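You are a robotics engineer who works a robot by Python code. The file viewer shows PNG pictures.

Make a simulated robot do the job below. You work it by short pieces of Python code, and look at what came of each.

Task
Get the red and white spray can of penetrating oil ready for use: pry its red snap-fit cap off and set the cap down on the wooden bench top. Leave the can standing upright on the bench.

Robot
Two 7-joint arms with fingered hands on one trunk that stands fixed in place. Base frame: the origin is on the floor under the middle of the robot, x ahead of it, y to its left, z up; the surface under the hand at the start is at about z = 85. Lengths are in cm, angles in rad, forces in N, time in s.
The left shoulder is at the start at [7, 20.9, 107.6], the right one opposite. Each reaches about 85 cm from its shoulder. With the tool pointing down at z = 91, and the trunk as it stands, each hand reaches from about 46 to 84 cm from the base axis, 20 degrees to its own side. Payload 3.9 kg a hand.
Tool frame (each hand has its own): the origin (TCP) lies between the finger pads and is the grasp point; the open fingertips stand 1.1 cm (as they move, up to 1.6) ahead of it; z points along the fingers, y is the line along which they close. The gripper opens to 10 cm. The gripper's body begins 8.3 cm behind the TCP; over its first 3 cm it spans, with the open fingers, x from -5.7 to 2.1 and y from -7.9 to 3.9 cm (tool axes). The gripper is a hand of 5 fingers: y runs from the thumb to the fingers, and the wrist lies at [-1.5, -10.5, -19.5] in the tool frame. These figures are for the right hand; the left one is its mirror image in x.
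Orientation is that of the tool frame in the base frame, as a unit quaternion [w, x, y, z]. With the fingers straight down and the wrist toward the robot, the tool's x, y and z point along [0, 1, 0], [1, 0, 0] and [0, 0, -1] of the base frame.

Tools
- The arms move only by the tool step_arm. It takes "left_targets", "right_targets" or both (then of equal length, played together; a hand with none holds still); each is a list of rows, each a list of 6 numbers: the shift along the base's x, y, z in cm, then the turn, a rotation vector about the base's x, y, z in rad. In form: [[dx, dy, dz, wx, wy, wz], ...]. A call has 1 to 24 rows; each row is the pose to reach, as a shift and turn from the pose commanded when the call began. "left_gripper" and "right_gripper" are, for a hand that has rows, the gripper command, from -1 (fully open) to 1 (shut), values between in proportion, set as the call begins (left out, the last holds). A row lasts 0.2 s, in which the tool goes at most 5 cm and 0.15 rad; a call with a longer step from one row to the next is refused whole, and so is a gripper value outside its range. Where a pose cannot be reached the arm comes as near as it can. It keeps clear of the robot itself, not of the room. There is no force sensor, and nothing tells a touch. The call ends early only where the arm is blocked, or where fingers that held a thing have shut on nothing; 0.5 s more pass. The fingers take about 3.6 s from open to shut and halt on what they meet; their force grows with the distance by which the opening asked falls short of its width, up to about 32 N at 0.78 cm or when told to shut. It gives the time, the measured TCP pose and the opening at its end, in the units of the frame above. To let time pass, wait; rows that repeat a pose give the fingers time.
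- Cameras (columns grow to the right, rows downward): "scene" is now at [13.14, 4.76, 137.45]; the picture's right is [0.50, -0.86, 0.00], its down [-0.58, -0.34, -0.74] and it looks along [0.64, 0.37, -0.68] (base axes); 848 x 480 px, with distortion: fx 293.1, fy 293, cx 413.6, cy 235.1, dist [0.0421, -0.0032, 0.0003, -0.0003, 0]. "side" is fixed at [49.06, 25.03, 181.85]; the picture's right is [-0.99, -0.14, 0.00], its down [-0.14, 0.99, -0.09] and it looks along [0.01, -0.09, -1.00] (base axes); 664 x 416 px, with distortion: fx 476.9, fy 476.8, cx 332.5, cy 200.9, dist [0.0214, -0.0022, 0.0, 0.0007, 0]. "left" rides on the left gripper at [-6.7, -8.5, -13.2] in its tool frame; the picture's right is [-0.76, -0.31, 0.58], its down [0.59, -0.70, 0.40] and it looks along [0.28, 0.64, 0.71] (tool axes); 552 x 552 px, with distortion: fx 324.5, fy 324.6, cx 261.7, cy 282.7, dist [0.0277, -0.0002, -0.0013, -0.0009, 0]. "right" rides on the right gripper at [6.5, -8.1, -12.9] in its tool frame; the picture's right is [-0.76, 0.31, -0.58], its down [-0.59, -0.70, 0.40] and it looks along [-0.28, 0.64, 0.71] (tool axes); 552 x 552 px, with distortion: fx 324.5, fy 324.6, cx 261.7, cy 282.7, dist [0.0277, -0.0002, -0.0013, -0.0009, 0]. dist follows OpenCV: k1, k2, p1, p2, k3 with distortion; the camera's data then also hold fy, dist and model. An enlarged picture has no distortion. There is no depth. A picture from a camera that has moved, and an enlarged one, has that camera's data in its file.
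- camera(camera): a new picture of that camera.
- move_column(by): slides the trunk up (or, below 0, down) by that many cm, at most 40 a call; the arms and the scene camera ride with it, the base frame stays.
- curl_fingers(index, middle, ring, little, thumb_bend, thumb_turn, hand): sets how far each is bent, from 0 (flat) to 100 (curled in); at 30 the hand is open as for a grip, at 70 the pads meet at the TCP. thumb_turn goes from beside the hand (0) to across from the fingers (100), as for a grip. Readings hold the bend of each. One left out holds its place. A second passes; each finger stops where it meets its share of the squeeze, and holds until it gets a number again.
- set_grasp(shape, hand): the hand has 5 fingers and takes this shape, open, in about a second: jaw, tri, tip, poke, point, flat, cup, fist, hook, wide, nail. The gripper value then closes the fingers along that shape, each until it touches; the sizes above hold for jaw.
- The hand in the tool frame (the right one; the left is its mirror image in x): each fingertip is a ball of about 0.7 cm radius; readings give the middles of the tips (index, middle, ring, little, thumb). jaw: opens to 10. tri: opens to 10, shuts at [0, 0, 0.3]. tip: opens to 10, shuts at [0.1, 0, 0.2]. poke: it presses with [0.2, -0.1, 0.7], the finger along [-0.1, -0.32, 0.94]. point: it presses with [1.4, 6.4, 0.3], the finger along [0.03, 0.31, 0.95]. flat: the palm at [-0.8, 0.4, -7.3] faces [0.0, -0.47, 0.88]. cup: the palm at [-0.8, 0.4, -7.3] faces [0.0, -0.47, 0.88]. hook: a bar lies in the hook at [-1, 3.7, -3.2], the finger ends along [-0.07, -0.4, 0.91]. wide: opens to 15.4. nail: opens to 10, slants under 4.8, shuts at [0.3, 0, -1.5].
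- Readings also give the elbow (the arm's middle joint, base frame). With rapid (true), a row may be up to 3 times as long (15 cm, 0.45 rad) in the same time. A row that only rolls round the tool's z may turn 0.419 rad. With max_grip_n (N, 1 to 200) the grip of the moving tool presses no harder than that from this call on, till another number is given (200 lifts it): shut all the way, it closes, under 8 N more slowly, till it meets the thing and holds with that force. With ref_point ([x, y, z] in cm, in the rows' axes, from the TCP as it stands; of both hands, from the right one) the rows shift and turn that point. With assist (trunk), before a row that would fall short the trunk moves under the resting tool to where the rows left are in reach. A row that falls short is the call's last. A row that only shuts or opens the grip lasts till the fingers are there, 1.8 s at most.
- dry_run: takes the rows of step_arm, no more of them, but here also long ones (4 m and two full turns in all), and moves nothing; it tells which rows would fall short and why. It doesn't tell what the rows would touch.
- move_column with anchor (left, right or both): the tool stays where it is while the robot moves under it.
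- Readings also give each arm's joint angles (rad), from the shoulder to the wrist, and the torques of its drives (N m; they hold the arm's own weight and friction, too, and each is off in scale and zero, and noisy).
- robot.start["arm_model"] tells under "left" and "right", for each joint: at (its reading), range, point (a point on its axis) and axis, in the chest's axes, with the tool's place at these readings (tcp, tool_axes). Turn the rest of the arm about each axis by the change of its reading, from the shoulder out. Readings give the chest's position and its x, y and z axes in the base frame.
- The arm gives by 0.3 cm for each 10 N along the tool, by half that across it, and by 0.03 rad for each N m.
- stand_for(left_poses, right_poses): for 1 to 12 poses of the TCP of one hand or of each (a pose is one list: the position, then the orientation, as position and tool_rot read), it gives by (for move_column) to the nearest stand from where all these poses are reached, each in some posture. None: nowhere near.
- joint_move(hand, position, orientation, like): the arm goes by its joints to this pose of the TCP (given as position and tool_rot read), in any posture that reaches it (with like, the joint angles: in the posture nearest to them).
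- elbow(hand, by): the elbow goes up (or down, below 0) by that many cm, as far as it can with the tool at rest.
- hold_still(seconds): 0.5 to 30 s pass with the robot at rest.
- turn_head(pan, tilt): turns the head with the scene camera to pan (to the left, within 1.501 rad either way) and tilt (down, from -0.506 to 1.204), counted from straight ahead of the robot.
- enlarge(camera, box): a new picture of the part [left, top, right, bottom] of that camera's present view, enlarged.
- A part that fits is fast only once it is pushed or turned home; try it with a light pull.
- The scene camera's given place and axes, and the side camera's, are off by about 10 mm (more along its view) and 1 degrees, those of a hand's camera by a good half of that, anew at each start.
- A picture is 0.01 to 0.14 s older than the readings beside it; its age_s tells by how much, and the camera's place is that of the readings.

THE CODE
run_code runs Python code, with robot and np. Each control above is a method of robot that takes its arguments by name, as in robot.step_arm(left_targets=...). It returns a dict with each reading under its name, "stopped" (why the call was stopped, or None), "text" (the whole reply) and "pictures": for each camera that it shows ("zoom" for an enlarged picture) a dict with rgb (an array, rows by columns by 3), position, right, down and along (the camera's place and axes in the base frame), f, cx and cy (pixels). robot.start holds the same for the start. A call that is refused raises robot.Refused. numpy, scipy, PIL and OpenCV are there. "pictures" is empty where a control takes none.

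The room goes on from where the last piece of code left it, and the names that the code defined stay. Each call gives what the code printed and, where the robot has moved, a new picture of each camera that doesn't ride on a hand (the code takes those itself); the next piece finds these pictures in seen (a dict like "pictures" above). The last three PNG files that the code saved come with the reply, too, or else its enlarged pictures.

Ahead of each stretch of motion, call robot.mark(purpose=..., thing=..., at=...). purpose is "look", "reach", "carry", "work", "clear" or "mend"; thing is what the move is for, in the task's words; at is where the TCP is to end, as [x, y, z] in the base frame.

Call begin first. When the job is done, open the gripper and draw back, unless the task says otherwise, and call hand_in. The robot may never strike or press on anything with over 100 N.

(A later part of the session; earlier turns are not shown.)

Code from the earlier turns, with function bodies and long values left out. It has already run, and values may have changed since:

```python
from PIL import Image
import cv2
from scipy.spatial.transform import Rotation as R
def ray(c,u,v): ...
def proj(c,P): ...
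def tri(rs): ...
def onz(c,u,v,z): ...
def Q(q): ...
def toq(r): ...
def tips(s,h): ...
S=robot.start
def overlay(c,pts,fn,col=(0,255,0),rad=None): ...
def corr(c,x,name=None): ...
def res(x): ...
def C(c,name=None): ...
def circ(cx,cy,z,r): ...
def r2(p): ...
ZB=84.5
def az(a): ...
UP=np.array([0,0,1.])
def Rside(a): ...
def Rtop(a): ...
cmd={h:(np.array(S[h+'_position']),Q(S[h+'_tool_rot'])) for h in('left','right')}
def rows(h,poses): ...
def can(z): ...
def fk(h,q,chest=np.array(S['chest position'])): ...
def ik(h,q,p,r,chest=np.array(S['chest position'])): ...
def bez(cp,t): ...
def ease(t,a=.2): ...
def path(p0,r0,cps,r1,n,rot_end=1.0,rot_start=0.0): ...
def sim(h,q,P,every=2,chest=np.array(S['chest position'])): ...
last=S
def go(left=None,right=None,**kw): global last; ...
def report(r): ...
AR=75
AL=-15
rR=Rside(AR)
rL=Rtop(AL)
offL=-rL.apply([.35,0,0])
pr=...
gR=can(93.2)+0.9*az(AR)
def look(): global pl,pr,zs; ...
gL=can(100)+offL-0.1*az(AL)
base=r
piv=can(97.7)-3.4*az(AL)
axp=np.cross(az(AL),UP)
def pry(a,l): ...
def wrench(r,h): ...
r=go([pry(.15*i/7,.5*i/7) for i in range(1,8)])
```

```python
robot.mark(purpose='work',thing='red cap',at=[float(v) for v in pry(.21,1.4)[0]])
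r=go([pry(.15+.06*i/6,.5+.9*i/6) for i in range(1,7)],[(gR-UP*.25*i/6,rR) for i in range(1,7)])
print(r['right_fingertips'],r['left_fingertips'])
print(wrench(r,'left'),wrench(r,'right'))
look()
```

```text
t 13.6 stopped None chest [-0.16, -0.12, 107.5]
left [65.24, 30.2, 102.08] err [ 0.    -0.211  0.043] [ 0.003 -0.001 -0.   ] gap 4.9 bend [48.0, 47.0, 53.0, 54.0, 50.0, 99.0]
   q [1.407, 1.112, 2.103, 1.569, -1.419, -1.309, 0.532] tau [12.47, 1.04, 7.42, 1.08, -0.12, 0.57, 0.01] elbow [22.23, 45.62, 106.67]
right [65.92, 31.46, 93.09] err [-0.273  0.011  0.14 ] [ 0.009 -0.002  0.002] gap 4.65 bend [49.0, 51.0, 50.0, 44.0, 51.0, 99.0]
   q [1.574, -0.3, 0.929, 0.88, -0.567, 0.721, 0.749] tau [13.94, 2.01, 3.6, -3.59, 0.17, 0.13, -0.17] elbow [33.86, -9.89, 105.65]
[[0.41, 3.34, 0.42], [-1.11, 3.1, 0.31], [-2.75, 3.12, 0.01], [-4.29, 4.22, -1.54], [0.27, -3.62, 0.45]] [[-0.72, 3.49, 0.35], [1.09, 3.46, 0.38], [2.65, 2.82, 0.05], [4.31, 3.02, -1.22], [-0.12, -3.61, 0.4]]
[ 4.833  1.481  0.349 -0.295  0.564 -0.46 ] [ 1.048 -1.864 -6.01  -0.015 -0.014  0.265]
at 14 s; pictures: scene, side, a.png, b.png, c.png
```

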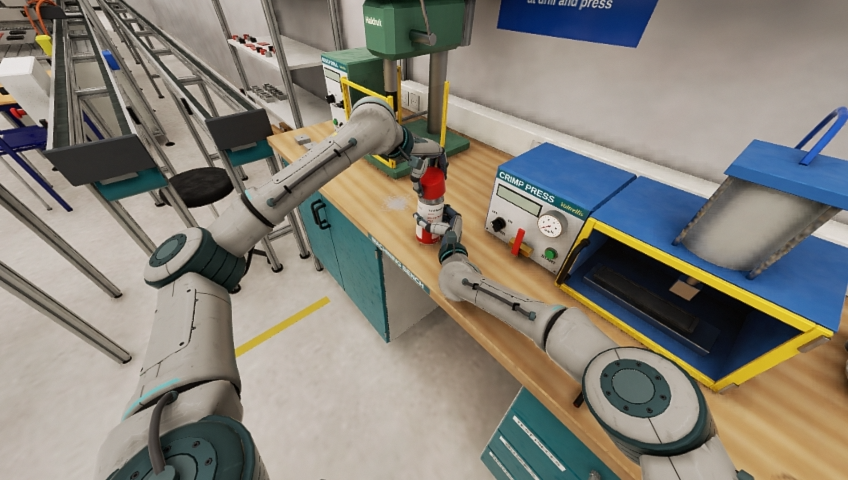

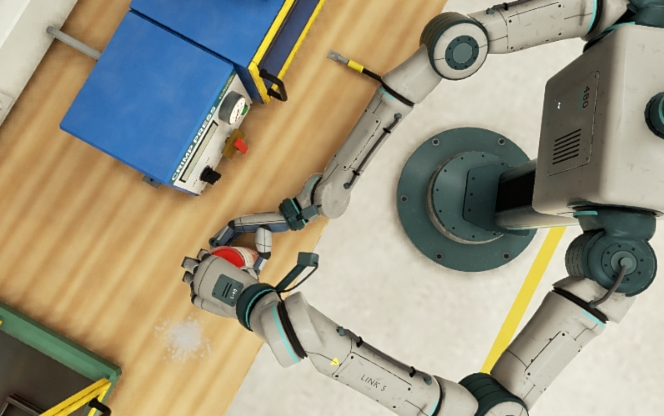

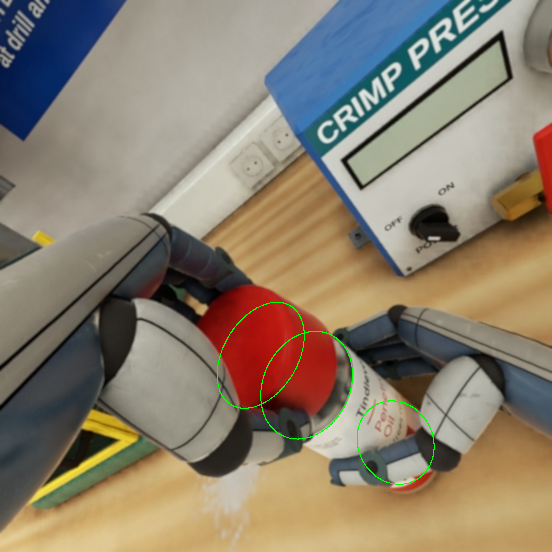

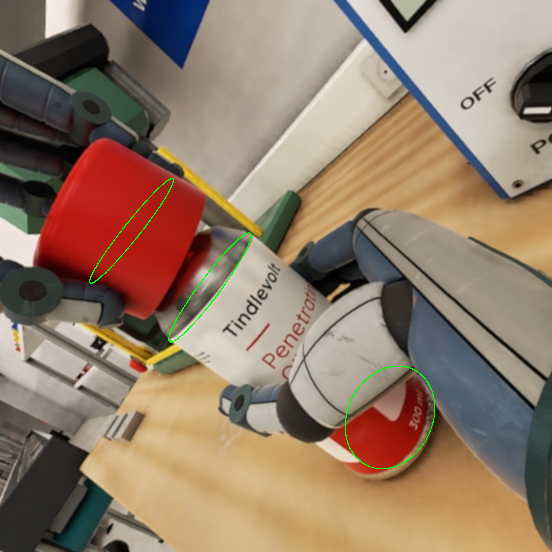

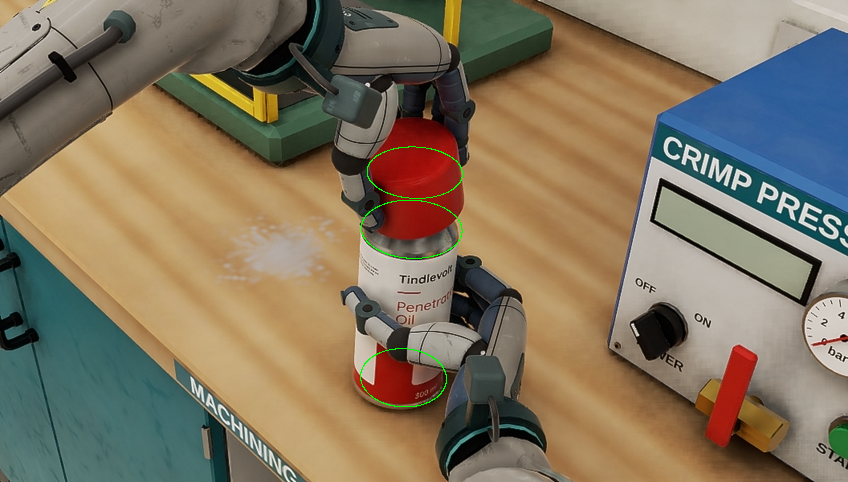

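```python
a_=robot.enlarge(camera='right',box=[10,115,280,385]);zr=a_['pictures']['zoom']
zl2=robot.enlarge(camera='left',box=[180,260,420,500])['pictures']['zoom']
zs2=robot.enlarge(camera='scene',box=[385,160,475,250])['pictures']['zoom']
print(a_.keys())
```

```text
dict_keys(['stopped', 'text', '2.06 times; it has an f, cx and cy of its own', 'pictures'])
at 14 s; pictures: 060_zoom.png, 061_zoom.png, 062_zoom.png
```

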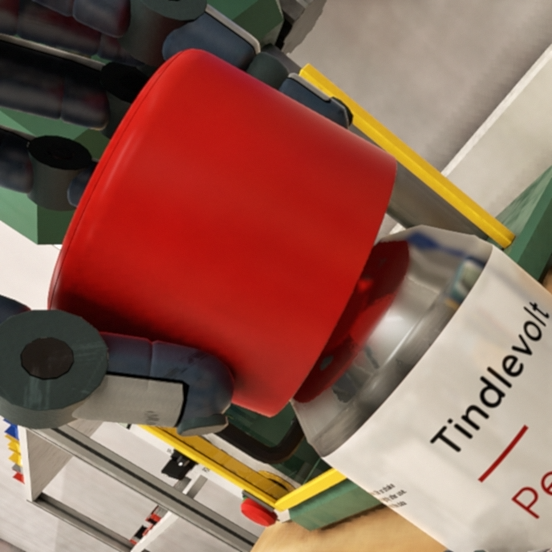

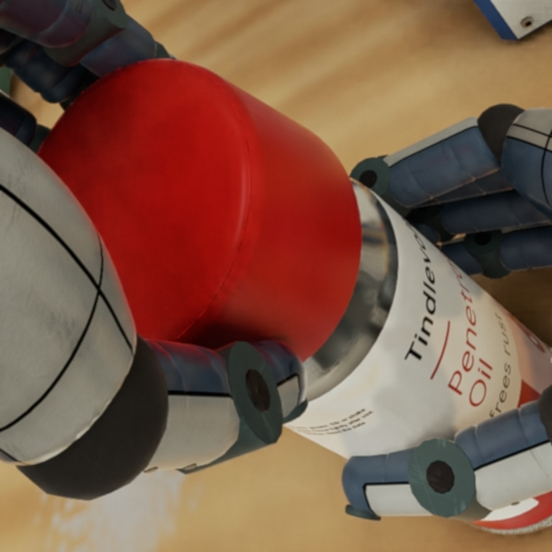

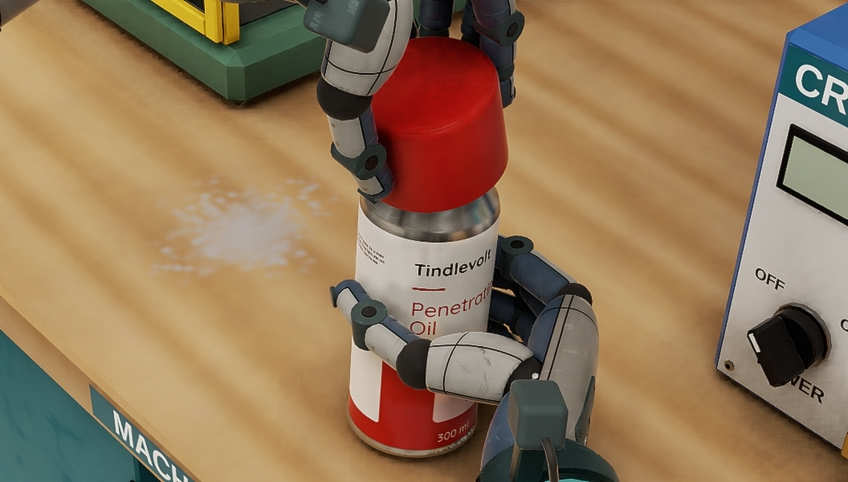

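```python
def cyl(p,H,rad,fil=.35):
    Rr=R.from_rotvec([p[3],p[4],0])
    rim=Rr.apply(circ(0,0,0,rad))+p[:3]
    al=np.concatenate([rim]+[Rr.apply(circ(0,0,H-fil+fil*np.sin(t),rad-.03-fil+fil*np.cos(t)))+p[:3] for t in (0,.5,1,1.57)])
    return rim,al
def pdist(q,u):
    a=q[:-1];b=q[1:];d=b-a;t=np.clip(((u-a)*d).sum(1)/((d*d).sum(1)+1e-12),0,1);return np.min(np.linalg.norm(a+d*t[:,None]-u,axis=1))
capobs=[(C(zr,'right'),[(391,195),(375,245),(350,298),(322,352),(292,400)],[(250,75),(320,115),(380,149),(245,409),(150,82),(100,165),(60,255)]),
(C(zl2,'left'),[(352,185),(361,230),(355,285),(335,328),(308,357)],[(230,83),(300,127),(160,59),(100,80),(55,127)]),
(C(zs2,'scene'),[(400,209),(430,212),(465,204),(493,186),(506,165)],[(502,100),(440,37),(475,46)])]
def r3(p):
    rim,al=cyl(p,p[5],p[6]);r=[]
    for c,rp,sp in capobs:
        q=proj(c,rim);hull=cv2.convexHull(proj(c,al).astype(np.float32))
        s=np.linalg.norm(p[:3]-c['position'])/c['f']
        r+=[pdist(q,np.array(u))*s for u in rp]+[cv2.pointPolygonTest(hull,(float(u[0]),float(u[1])),True)*s for u in sp]
    return np.array(r+[(p[5]-4.4),(p[6]-3.27)])
from scipy.optimize import minimize
s3=minimize(lambda p:(r3(p)**2).sum(),[65.7,30.5,99.8,-.04,-.15,4.4,3.27],method='Powell');print(s3.x,np.round(r3(s3.x),2))
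pL=np.array(last['left_position']);qL=Q(last['left_tool_rot'])
capT=qL.inv().apply(s3.x[:3]-pL);capA=qL.inv().apply(R.from_rotvec([s3.x[3],s3.x[4],0]).apply(UP));print(capT,capA)
# can: label top edge + base rim
canobs=[(C(zr,'right'),12.9,[(492,255),(460,305),(410,375),(360,432),(332,455)]),(C(zl2,'left'),12.9,[(385,212),(397,260),(388,315),(355,370),(320,396)]),(C(zs2,'scene'),12.9,[(365,213),(390,234),(430,243),(470,238),(494,222)]),(C(zs2,'scene'),0,[(351,428),(375,449),(410,458),(445,454),(468,440)]),(C(pr,'right'),0,[(360,475),(382,479),(408,468),(428,445)])]
def r4(p):
    Rr=R.from_rotvec([p[3],p[4],0]);r=[]
    for c,h,pts in canobs:
        q=proj(c,Rr.apply(circ(0,0,p[5] if h else 0,3.28 if h else 3.17))+p[:3]);s=np.linalg.norm(p[:3]-c['position'])/c['f']
        r+=[pdist(q,np.array(u))*s for u in pts]
    return np.array(r+[p[5]-12.95])
s4=minimize(lambda p:(r4(p)**2).sum(),[65.5,30.6,84.5,0,0,12.9],method='Powell');print(s4.x,np.round(r4(s4.x),2))
```

```text
[ 65.753  30.286 100.059  -0.075  -0.231   4.484   3.201] [ 0.02  0.04  0.01  0.01  0.   -0.15 -0.12 -0.11 -0.01 -0.05 -0.04 -0.05  0.07  0.09  0.07  0.05  0.05  0.06  0.08  0.01 -0.03 -0.02  0.15  0.1   0.04  0.
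  0.07  0.07  0.11  0.12  0.08 -0.07]
[0.209 0.042 2.076] [ 0.016 -0.033 -0.999]
[65.213 30.637 84.698  0.005  0.051 13.012] [0.01 0.11 0.04 0.02 0.08 0.04 0.04 0.02 0.02 0.11 0.03 0.2  0.21 0.15 0.01 0.14 0.08 0.05 0.06 0.07 0.02 0.08 0.09 0.01 0.06]
at 14 s; pictures: none, as the robot has not moved
```

```python
# hand orientation that makes the cap level
a_w=rL.apply(capA*0.7+np.array([0,0,-.3]));a_w/=np.linalg.norm(a_w)
rL2=R.from_rotvec(np.cross(a_w,UP))*rL
SPOT=np.array([58.8,17.8,ZB])
setL=SPOT-rL2.apply(capT)
upL=np.array([65.5,30.3,107.5])
pv=np.array([68.4,30.6,ZB]);Rf=R.from_rotvec([0,-.035,0])
gR2=(pv+Rf.apply(gR-.15*UP-pv),Rf*rR)
robot.mark(purpose='carry',thing='red cap',at=[float(v) for v in setL])
r=go(path(*cmd['left'],[upL],rL2,6),path(*cmd['right'],[gR2[0]],gR2[1],6))
outR=gR2[0]-7.5*az(AR)-0.4*az(AR-90)+.3*UP
endR=np.array([47,-1,112.]);r0=Q(S['right_tool_rot']);rEnd=R.from_rotvec((rR*r0.inv()).as_rotvec()*.55)*r0
robot.mark(purpose='clear',thing='spray can',at=[float(v) for v in endR])
r=go(None,[cmd['right']]+path(*cmd['right'],[outR],gR2[1],6),right_gripper=-.9)
print(r['left_fingertips'])
look()
PR=path(*cmd['right'],[outR-9*az(AR)-4*az(AR-90)+2*UP,endR],rEnd,12);PR+= [PR[-1]]*8
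PL=[cmd['left']]*3+path(*cmd['left'],[np.array([60,20,108.5]),np.array([setL[0],setL[1],108]),np.array([setL[0],setL[1],98]),setL+1.2*UP],rL2,17)
print(robot.dry_run(left_targets=rows('left',PL),right_targets=rows('right',PR))['text'])
for (a,_),(b,_) in zip(PL,PR): print(a,b,round(np.linalg.norm(a[:2]-[65.2,30.6]),1))
```

```text
t 15.2 stopped None chest [-0.02, 0.0, 107.68]
left [65.68, 30.42, 107.59] err [0.18 0.12 0.09] [ 0.001 -0.003 -0.005] gap 4.88 bend [48.0, 47.0, 53.0, 54.0, 50.0, 99.0]
   q [1.642, 0.853, 2.072, 1.218, -1.225, -1.789, 0.609] tau [14.53, -0.62, 6.14, 2.2, -0.07, 0.44, 0.03] elbow [28.11, 41.03, 110.51]
right [65.81, 31.31, 93.16] err [-0.085 -0.139  0.192] [0.011 0.006 0.002] gap 4.54 bend [49.0, 50.0, 50.0, 44.0, 51.0, 100.0]
   q [1.567, -0.304, 0.918, 0.878, -0.604, 0.75, 0.752] tau [15.15, -0.18, 4.25, -1.78, -0.31, -0.14, -0.36] elbow [33.65, -10.31, 105.58]
t 17.8 stopped None chest [0.03, 0.02, 107.68]
left [65.84, 30.2, 107.63] err [ 0.34 -0.1   0.13] [ 0.001 -0.003 -0.005] gap 4.71 bend [47.0, 47.0, 54.0, 54.0, 50.0, 100.0]
   q [1.642, 0.852, 2.072, 1.215, -1.225, -1.787, 0.607] tau [14.63, -0.67, 6.1, 1.78, -0.09, 0.37, 0.03] elbow [27.85, 40.77, 110.59]
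right [63.46, 24.18, 93.21] err [-0.108 -0.128 -0.058] [0.005 0.003 0.   ] gap 9.52 bend [33.0, 32.0, 32.0, 32.0, 33.0, 98.0]
   q [1.719, -0.056, 0.873, 1.318, -0.675, 0.955, 0.703] tau [17.46, 1.19, 7.03, -3.53, -0.5, 0.65, -0.01] elbow [35.76, -16.92, 109.97]
[[-0.72, 3.49, 0.35], [1.17, 3.65, 0.34], [2.72, 2.71, -0.02], [4.31, 3.02, -1.22], [-0.12, -3.61, 0.4]]
every row is in reach
left fingertips at the last pose, as now bent (base frame): [[62.0, 15.9, 87.3], [62.6, 17.6, 87.3], [62.1, 19.4, 87.7], [62.8, 20.9, 89.0], [55.2, 18.4, 87.5]]
right fingertips at the last pose, as now bent (base frame): [[52.2, -0.4, 113.2], [52.6, -1.2, 111.7], [52.8, -2.5, 110.7], [52.6, -5.2, 110.7], [41.5, -1.1, 111.0]]
[ 65.5  30.3 107.5] [63.297 23.971 93.361] 0.4
[ 65.5  30.3 107.5] [62.461 22.904 93.726] 0.4
[ 65.5  30.3 107.5] [61.098 21.085 94.535] 0.4
[ 65.265  29.86  107.542] [59.599 18.991 95.687] 0.7
[ 64.595  28.605 107.654] [58.01  16.68  97.159] 2.1
[ 63.589  26.718 107.776] [56.329 14.152 98.951] 4.2
[ 62.451  24.581 107.778] [ 54.558  11.408 101.062] 6.6
[ 61.497  22.784 107.543] [ 52.696   8.446 103.493] 8.6
[ 60.73   21.338 107.026] [ 50.743   5.268 106.243] 10.3
[ 60.127  20.2   106.196] [ 48.77    1.989 109.206] 11.6
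[ 59.666  19.326 105.036] [ 47.448  -0.239 111.281] 12.6
[ 59.324  18.679 103.539] [ 47.  -1. 112.] 13.3
[ 59.082  18.219 101.711] [ 47.  -1. 112.] 13.8
[58.921 17.912 99.571] [ 47.  -1. 112.] 14.2
[58.823 17.724 97.149] [ 47.  -1. 112.] 14.4
[58.771 17.624 94.487] [ 47.  -1. 112.] 14.5
[58.75  17.584 91.709] [ 47.  -1. 112.] 14.5
[58.746 17.576 89.537] [ 47.  -1. 112.] 14.5
[58.745 17.575 88.216] [ 47.  -1. 112.] 14.5
[58.745 17.575 87.774] [ 47.  -1. 112.] 14.5
at 18 s; pictures: scene, side, a.png, b.png, c.png
```

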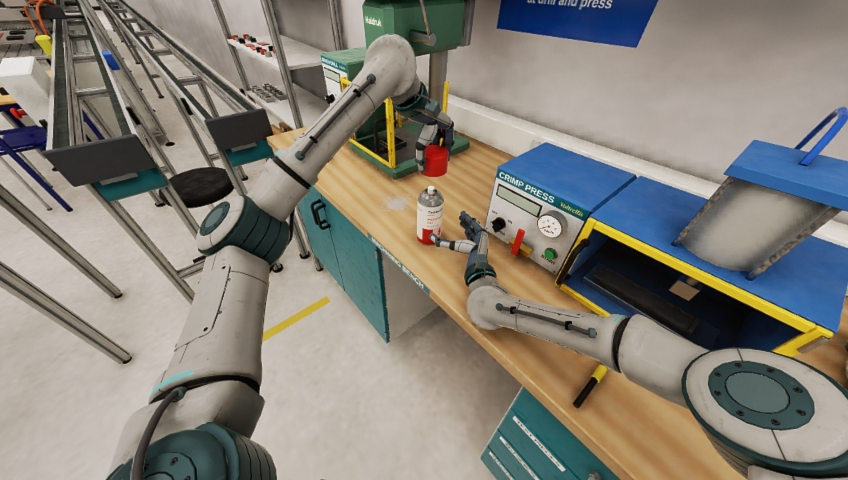

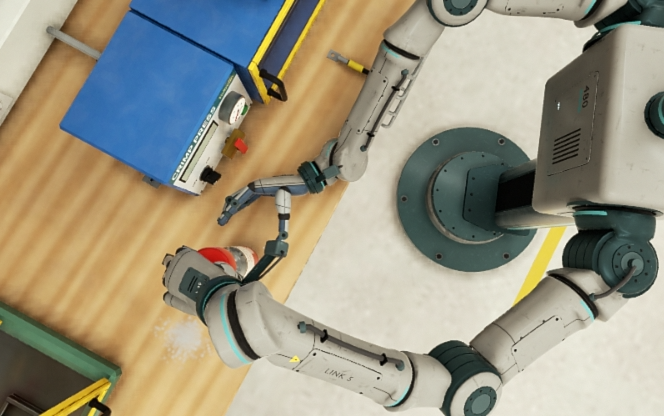

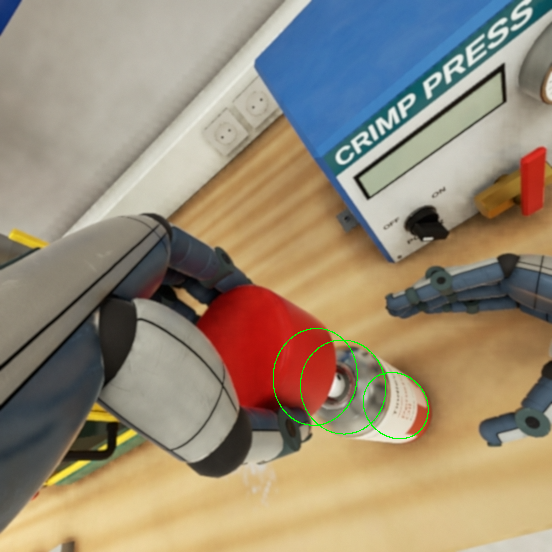

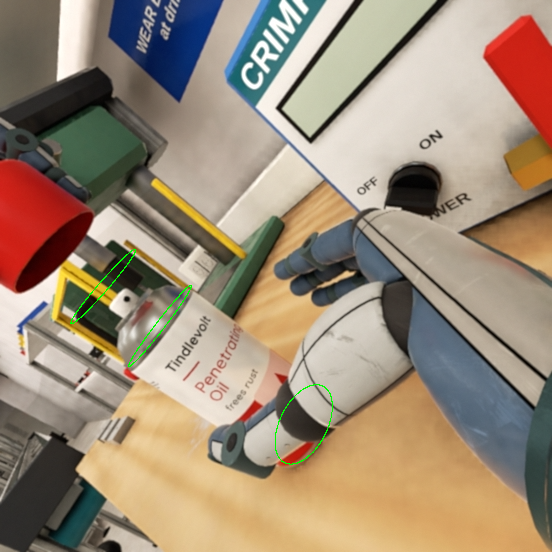

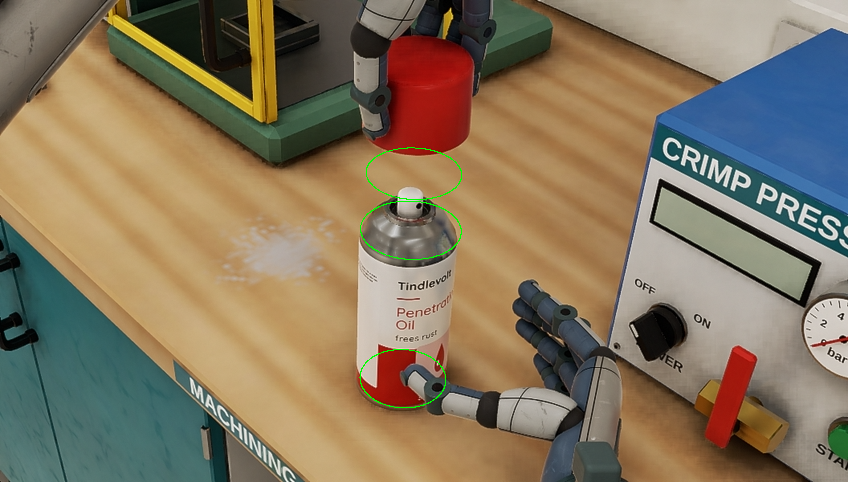

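```python
PR=path(*cmd['right'],[outR-9*az(AR)-4*az(AR-90)+2*UP,endR],rEnd,12);PR+= [PR[-1]]*10
PL=[cmd['left']]*3+path(*cmd['left'],[np.array([60,20,108.5]),np.array([setL[0],setL[1],109]),np.array([setL[0],setL[1],94]),setL],rL2,19)
robot.mark(purpose='carry',thing='red cap',at=[float(v) for v in setL])
r=go(PL,PR)
print(setL,r['left_fingertips'])
pl=robot.camera(camera='left')['pictures']['left']
zs=robot.enlarge(camera='scene',box=[400,190,540,330])['pictures']['zoom']
pr=robot.camera(camera='right')['pictures']['right']
for c,n,fn in((pl,'left','a.png'),(zs,'scene','b.png'),(pr,'right','c.png')):
    im=np.ascontiguousarray(c['rgb'].copy())
    for p in proj(C(c,n),circ(SPOT[0],SPOT[1],ZB,3.25))[::20]: cv2.circle(im,(int(round(p[0])),int(round(p[1]))),1,(0,255,0),-1)
    Image.fromarray(im).save(fn)
```

```text
t 24.6 stopped None chest [-0.09, -0.0, 107.58]
left [58.8, 17.48, 87.01] err [ 0.055 -0.095  0.436] [-0.001  0.    -0.004] gap 4.71 bend [47.0, 47.0, 54.0, 54.0, 50.0, 100.0]
   q [1.297, 1.007, 1.869, 1.85, -1.658, -1.36, 0.99] tau [9.17, 1.26, 4.82, 0.38, -0.29, 0.06, -0.07] elbow [24.52, 43.6, 103.45]
right [46.73, -1.0, 112.04] err [-0.27  0.    0.04] [ 0.007 -0.002 -0.004] gap 9.52 bend [33.0, 32.0, 32.0, 32.0, 33.0, 98.0]
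   q [2.581, 1.094, 0.998, 2.272, 1.454, 0.6, -1.742] tau [9.34, -4.61, 7.4, -4.54, -0.16, -0.81, -0.06] elbow [16.39, -45.44, 119.81]
[58.745 17.575 86.574] [[-0.72, 3.49, 0.35], [1.17, 3.65, 0.34], [2.72, 2.71, -0.02], [4.31, 3.02, -1.22], [-0.12, -3.61, 0.4]]
at 25 s; pictures: scene, side, a.png, b.png, c.png
```

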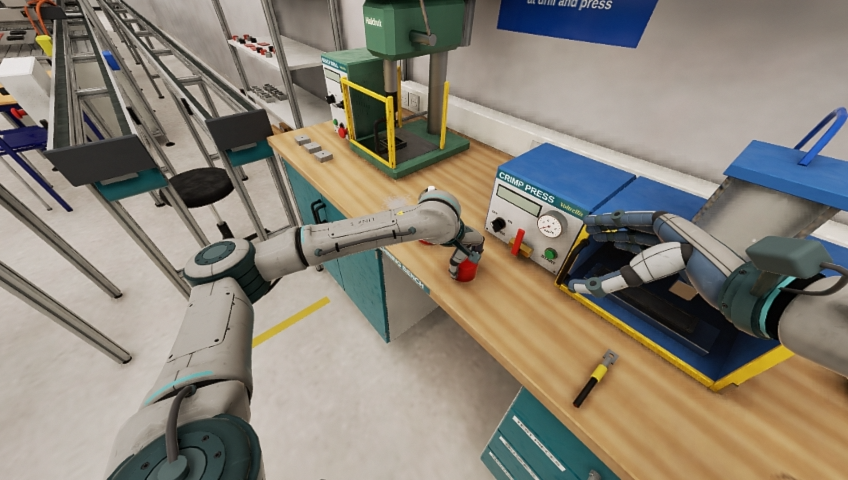

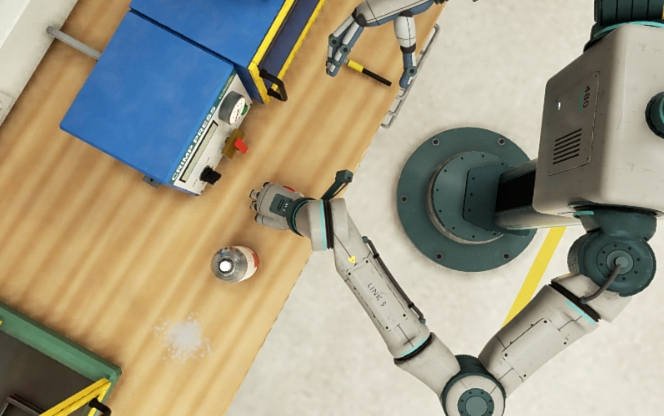

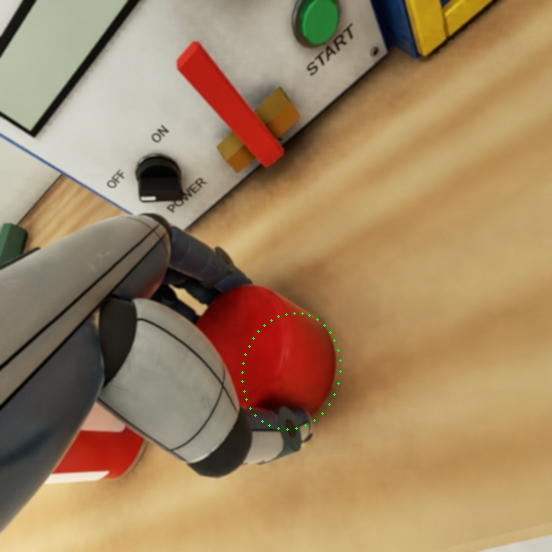

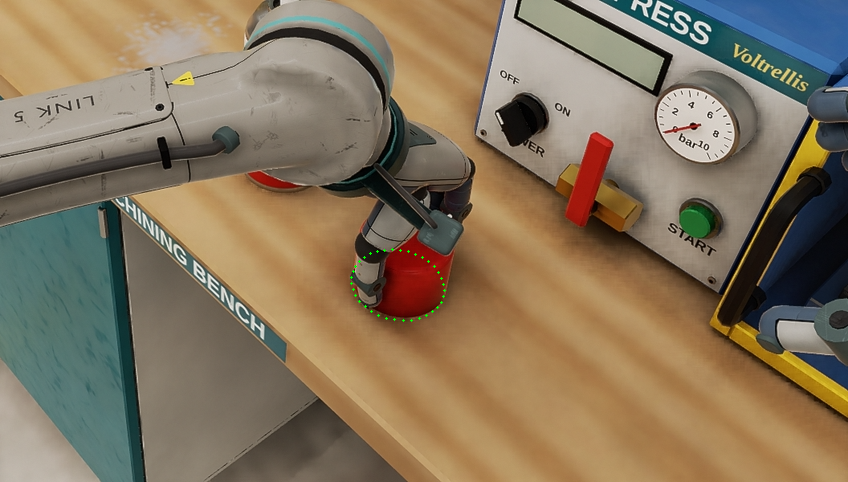

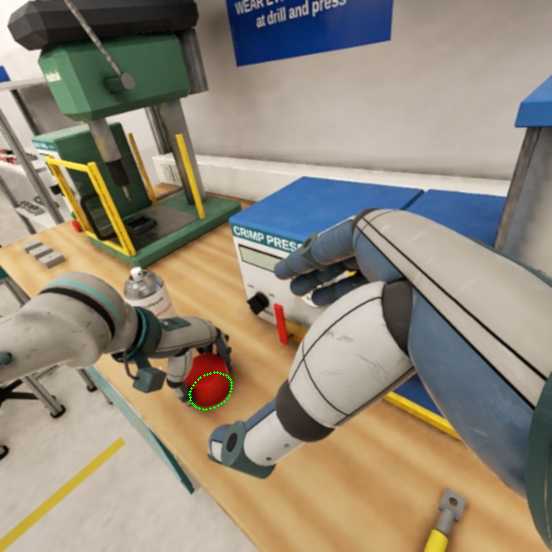

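```python
endL=np.array([48,27,111.])
robot.mark(purpose='clear',thing='red cap',at=[float(v) for v in endL])
p1=setL+.35*UP
PL=[(p1,rL2)]*6+path(p1,rL2,[p1+12*UP,p1+20*UP+np.array([-2,0,0]),endL],rL,12)
d=robot.dry_run(left_targets=rows('left',PL));print(d['text'])
if 'every row is in reach' in d['text']:
    r=go(PL,left_gripper=-.9)
    robot.enlarge(camera='scene',box=[385,170,545,300])
    robot.enlarge(camera='side',box=[180,130,360,300])
    robot.enlarge(camera='right',box=[100,250,300,450])
```

```text
every row is in reach
left fingertips at the last pose, as now bent (base frame): [[51.2, 25.4, 110.6], [51.8, 27.1, 110.6], [51.4, 28.9, 111.0], [52.1, 30.3, 112.2], [44.4, 27.8, 110.6]]
t 28.5 stopped None chest [0.06, 0.0, 107.58]
left [48.24, 27.0, 111.05] err [0.24 0.   0.05] [ 0.004 -0.002 -0.002] gap 8.49 bend [34.0, 32.0, 32.0, 34.0, 34.0, 98.0]
   q [1.726, 1.297, 2.096, 1.948, -0.908, -1.934, 1.035] tau [9.26, -1.97, 5.83, -1.82, -0.15, 0.2, 0.05] elbow [16.99, 47.89, 110.76]
right [46.82, -0.9, 112.03] err [-0.18  0.1   0.03] [ 0.007 -0.002 -0.004] gap 9.52 bend [33.0, 32.0, 32.0, 32.0, 33.0, 98.0]
   q [2.581, 1.094, 1.0, 2.272, 1.457, 0.602, -1.744] tau [9.98, -4.69, 7.49, -4.24, -0.29, -0.69, 0.0] elbow [16.39, -45.44, 119.81]
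at 29 s; pictures: scene, side, 077_zoom.png, 078_zoom.png, 079_zoom.png
```

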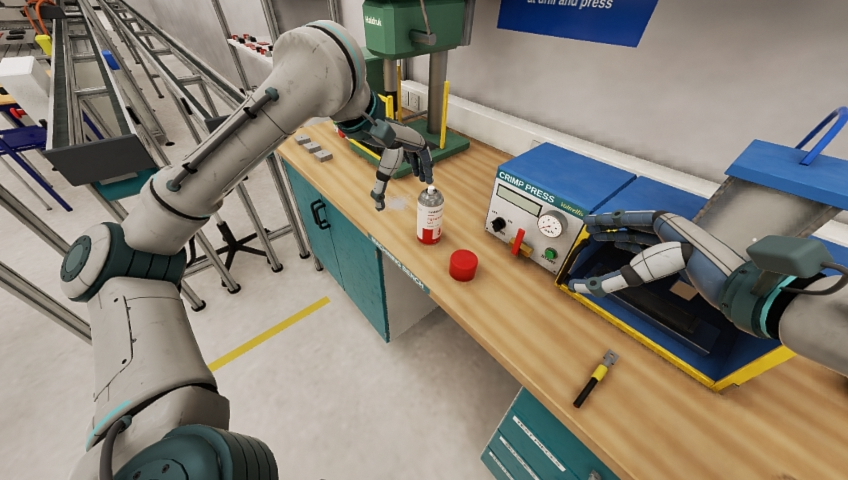

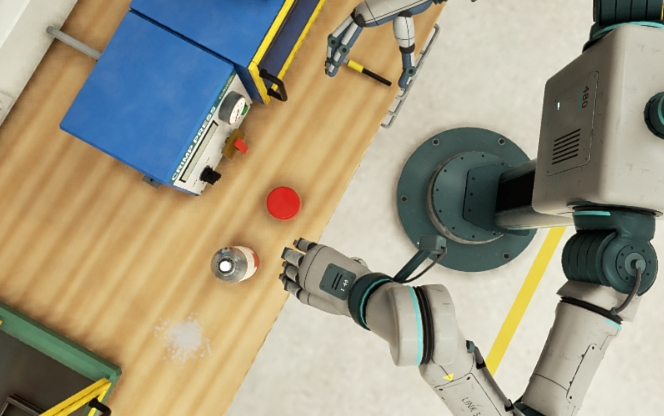

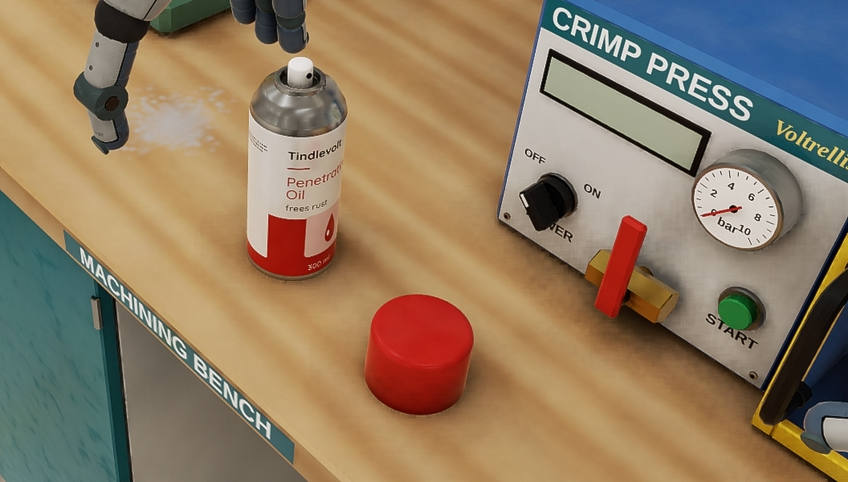

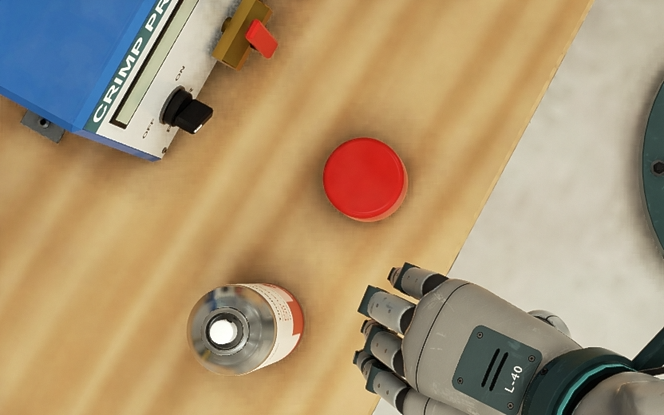

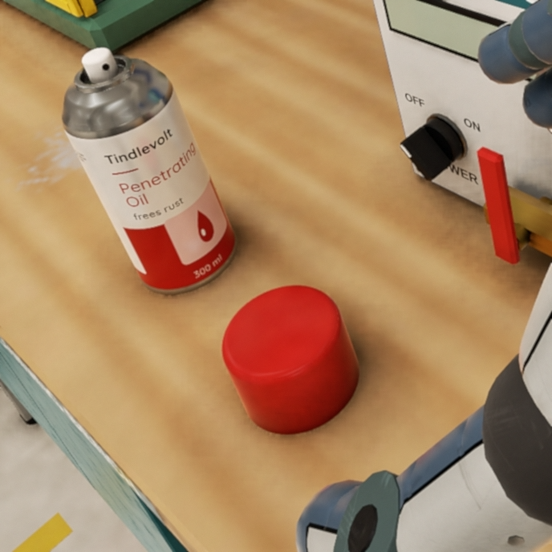

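Request:
hand_in()

```text
Handed in.
```

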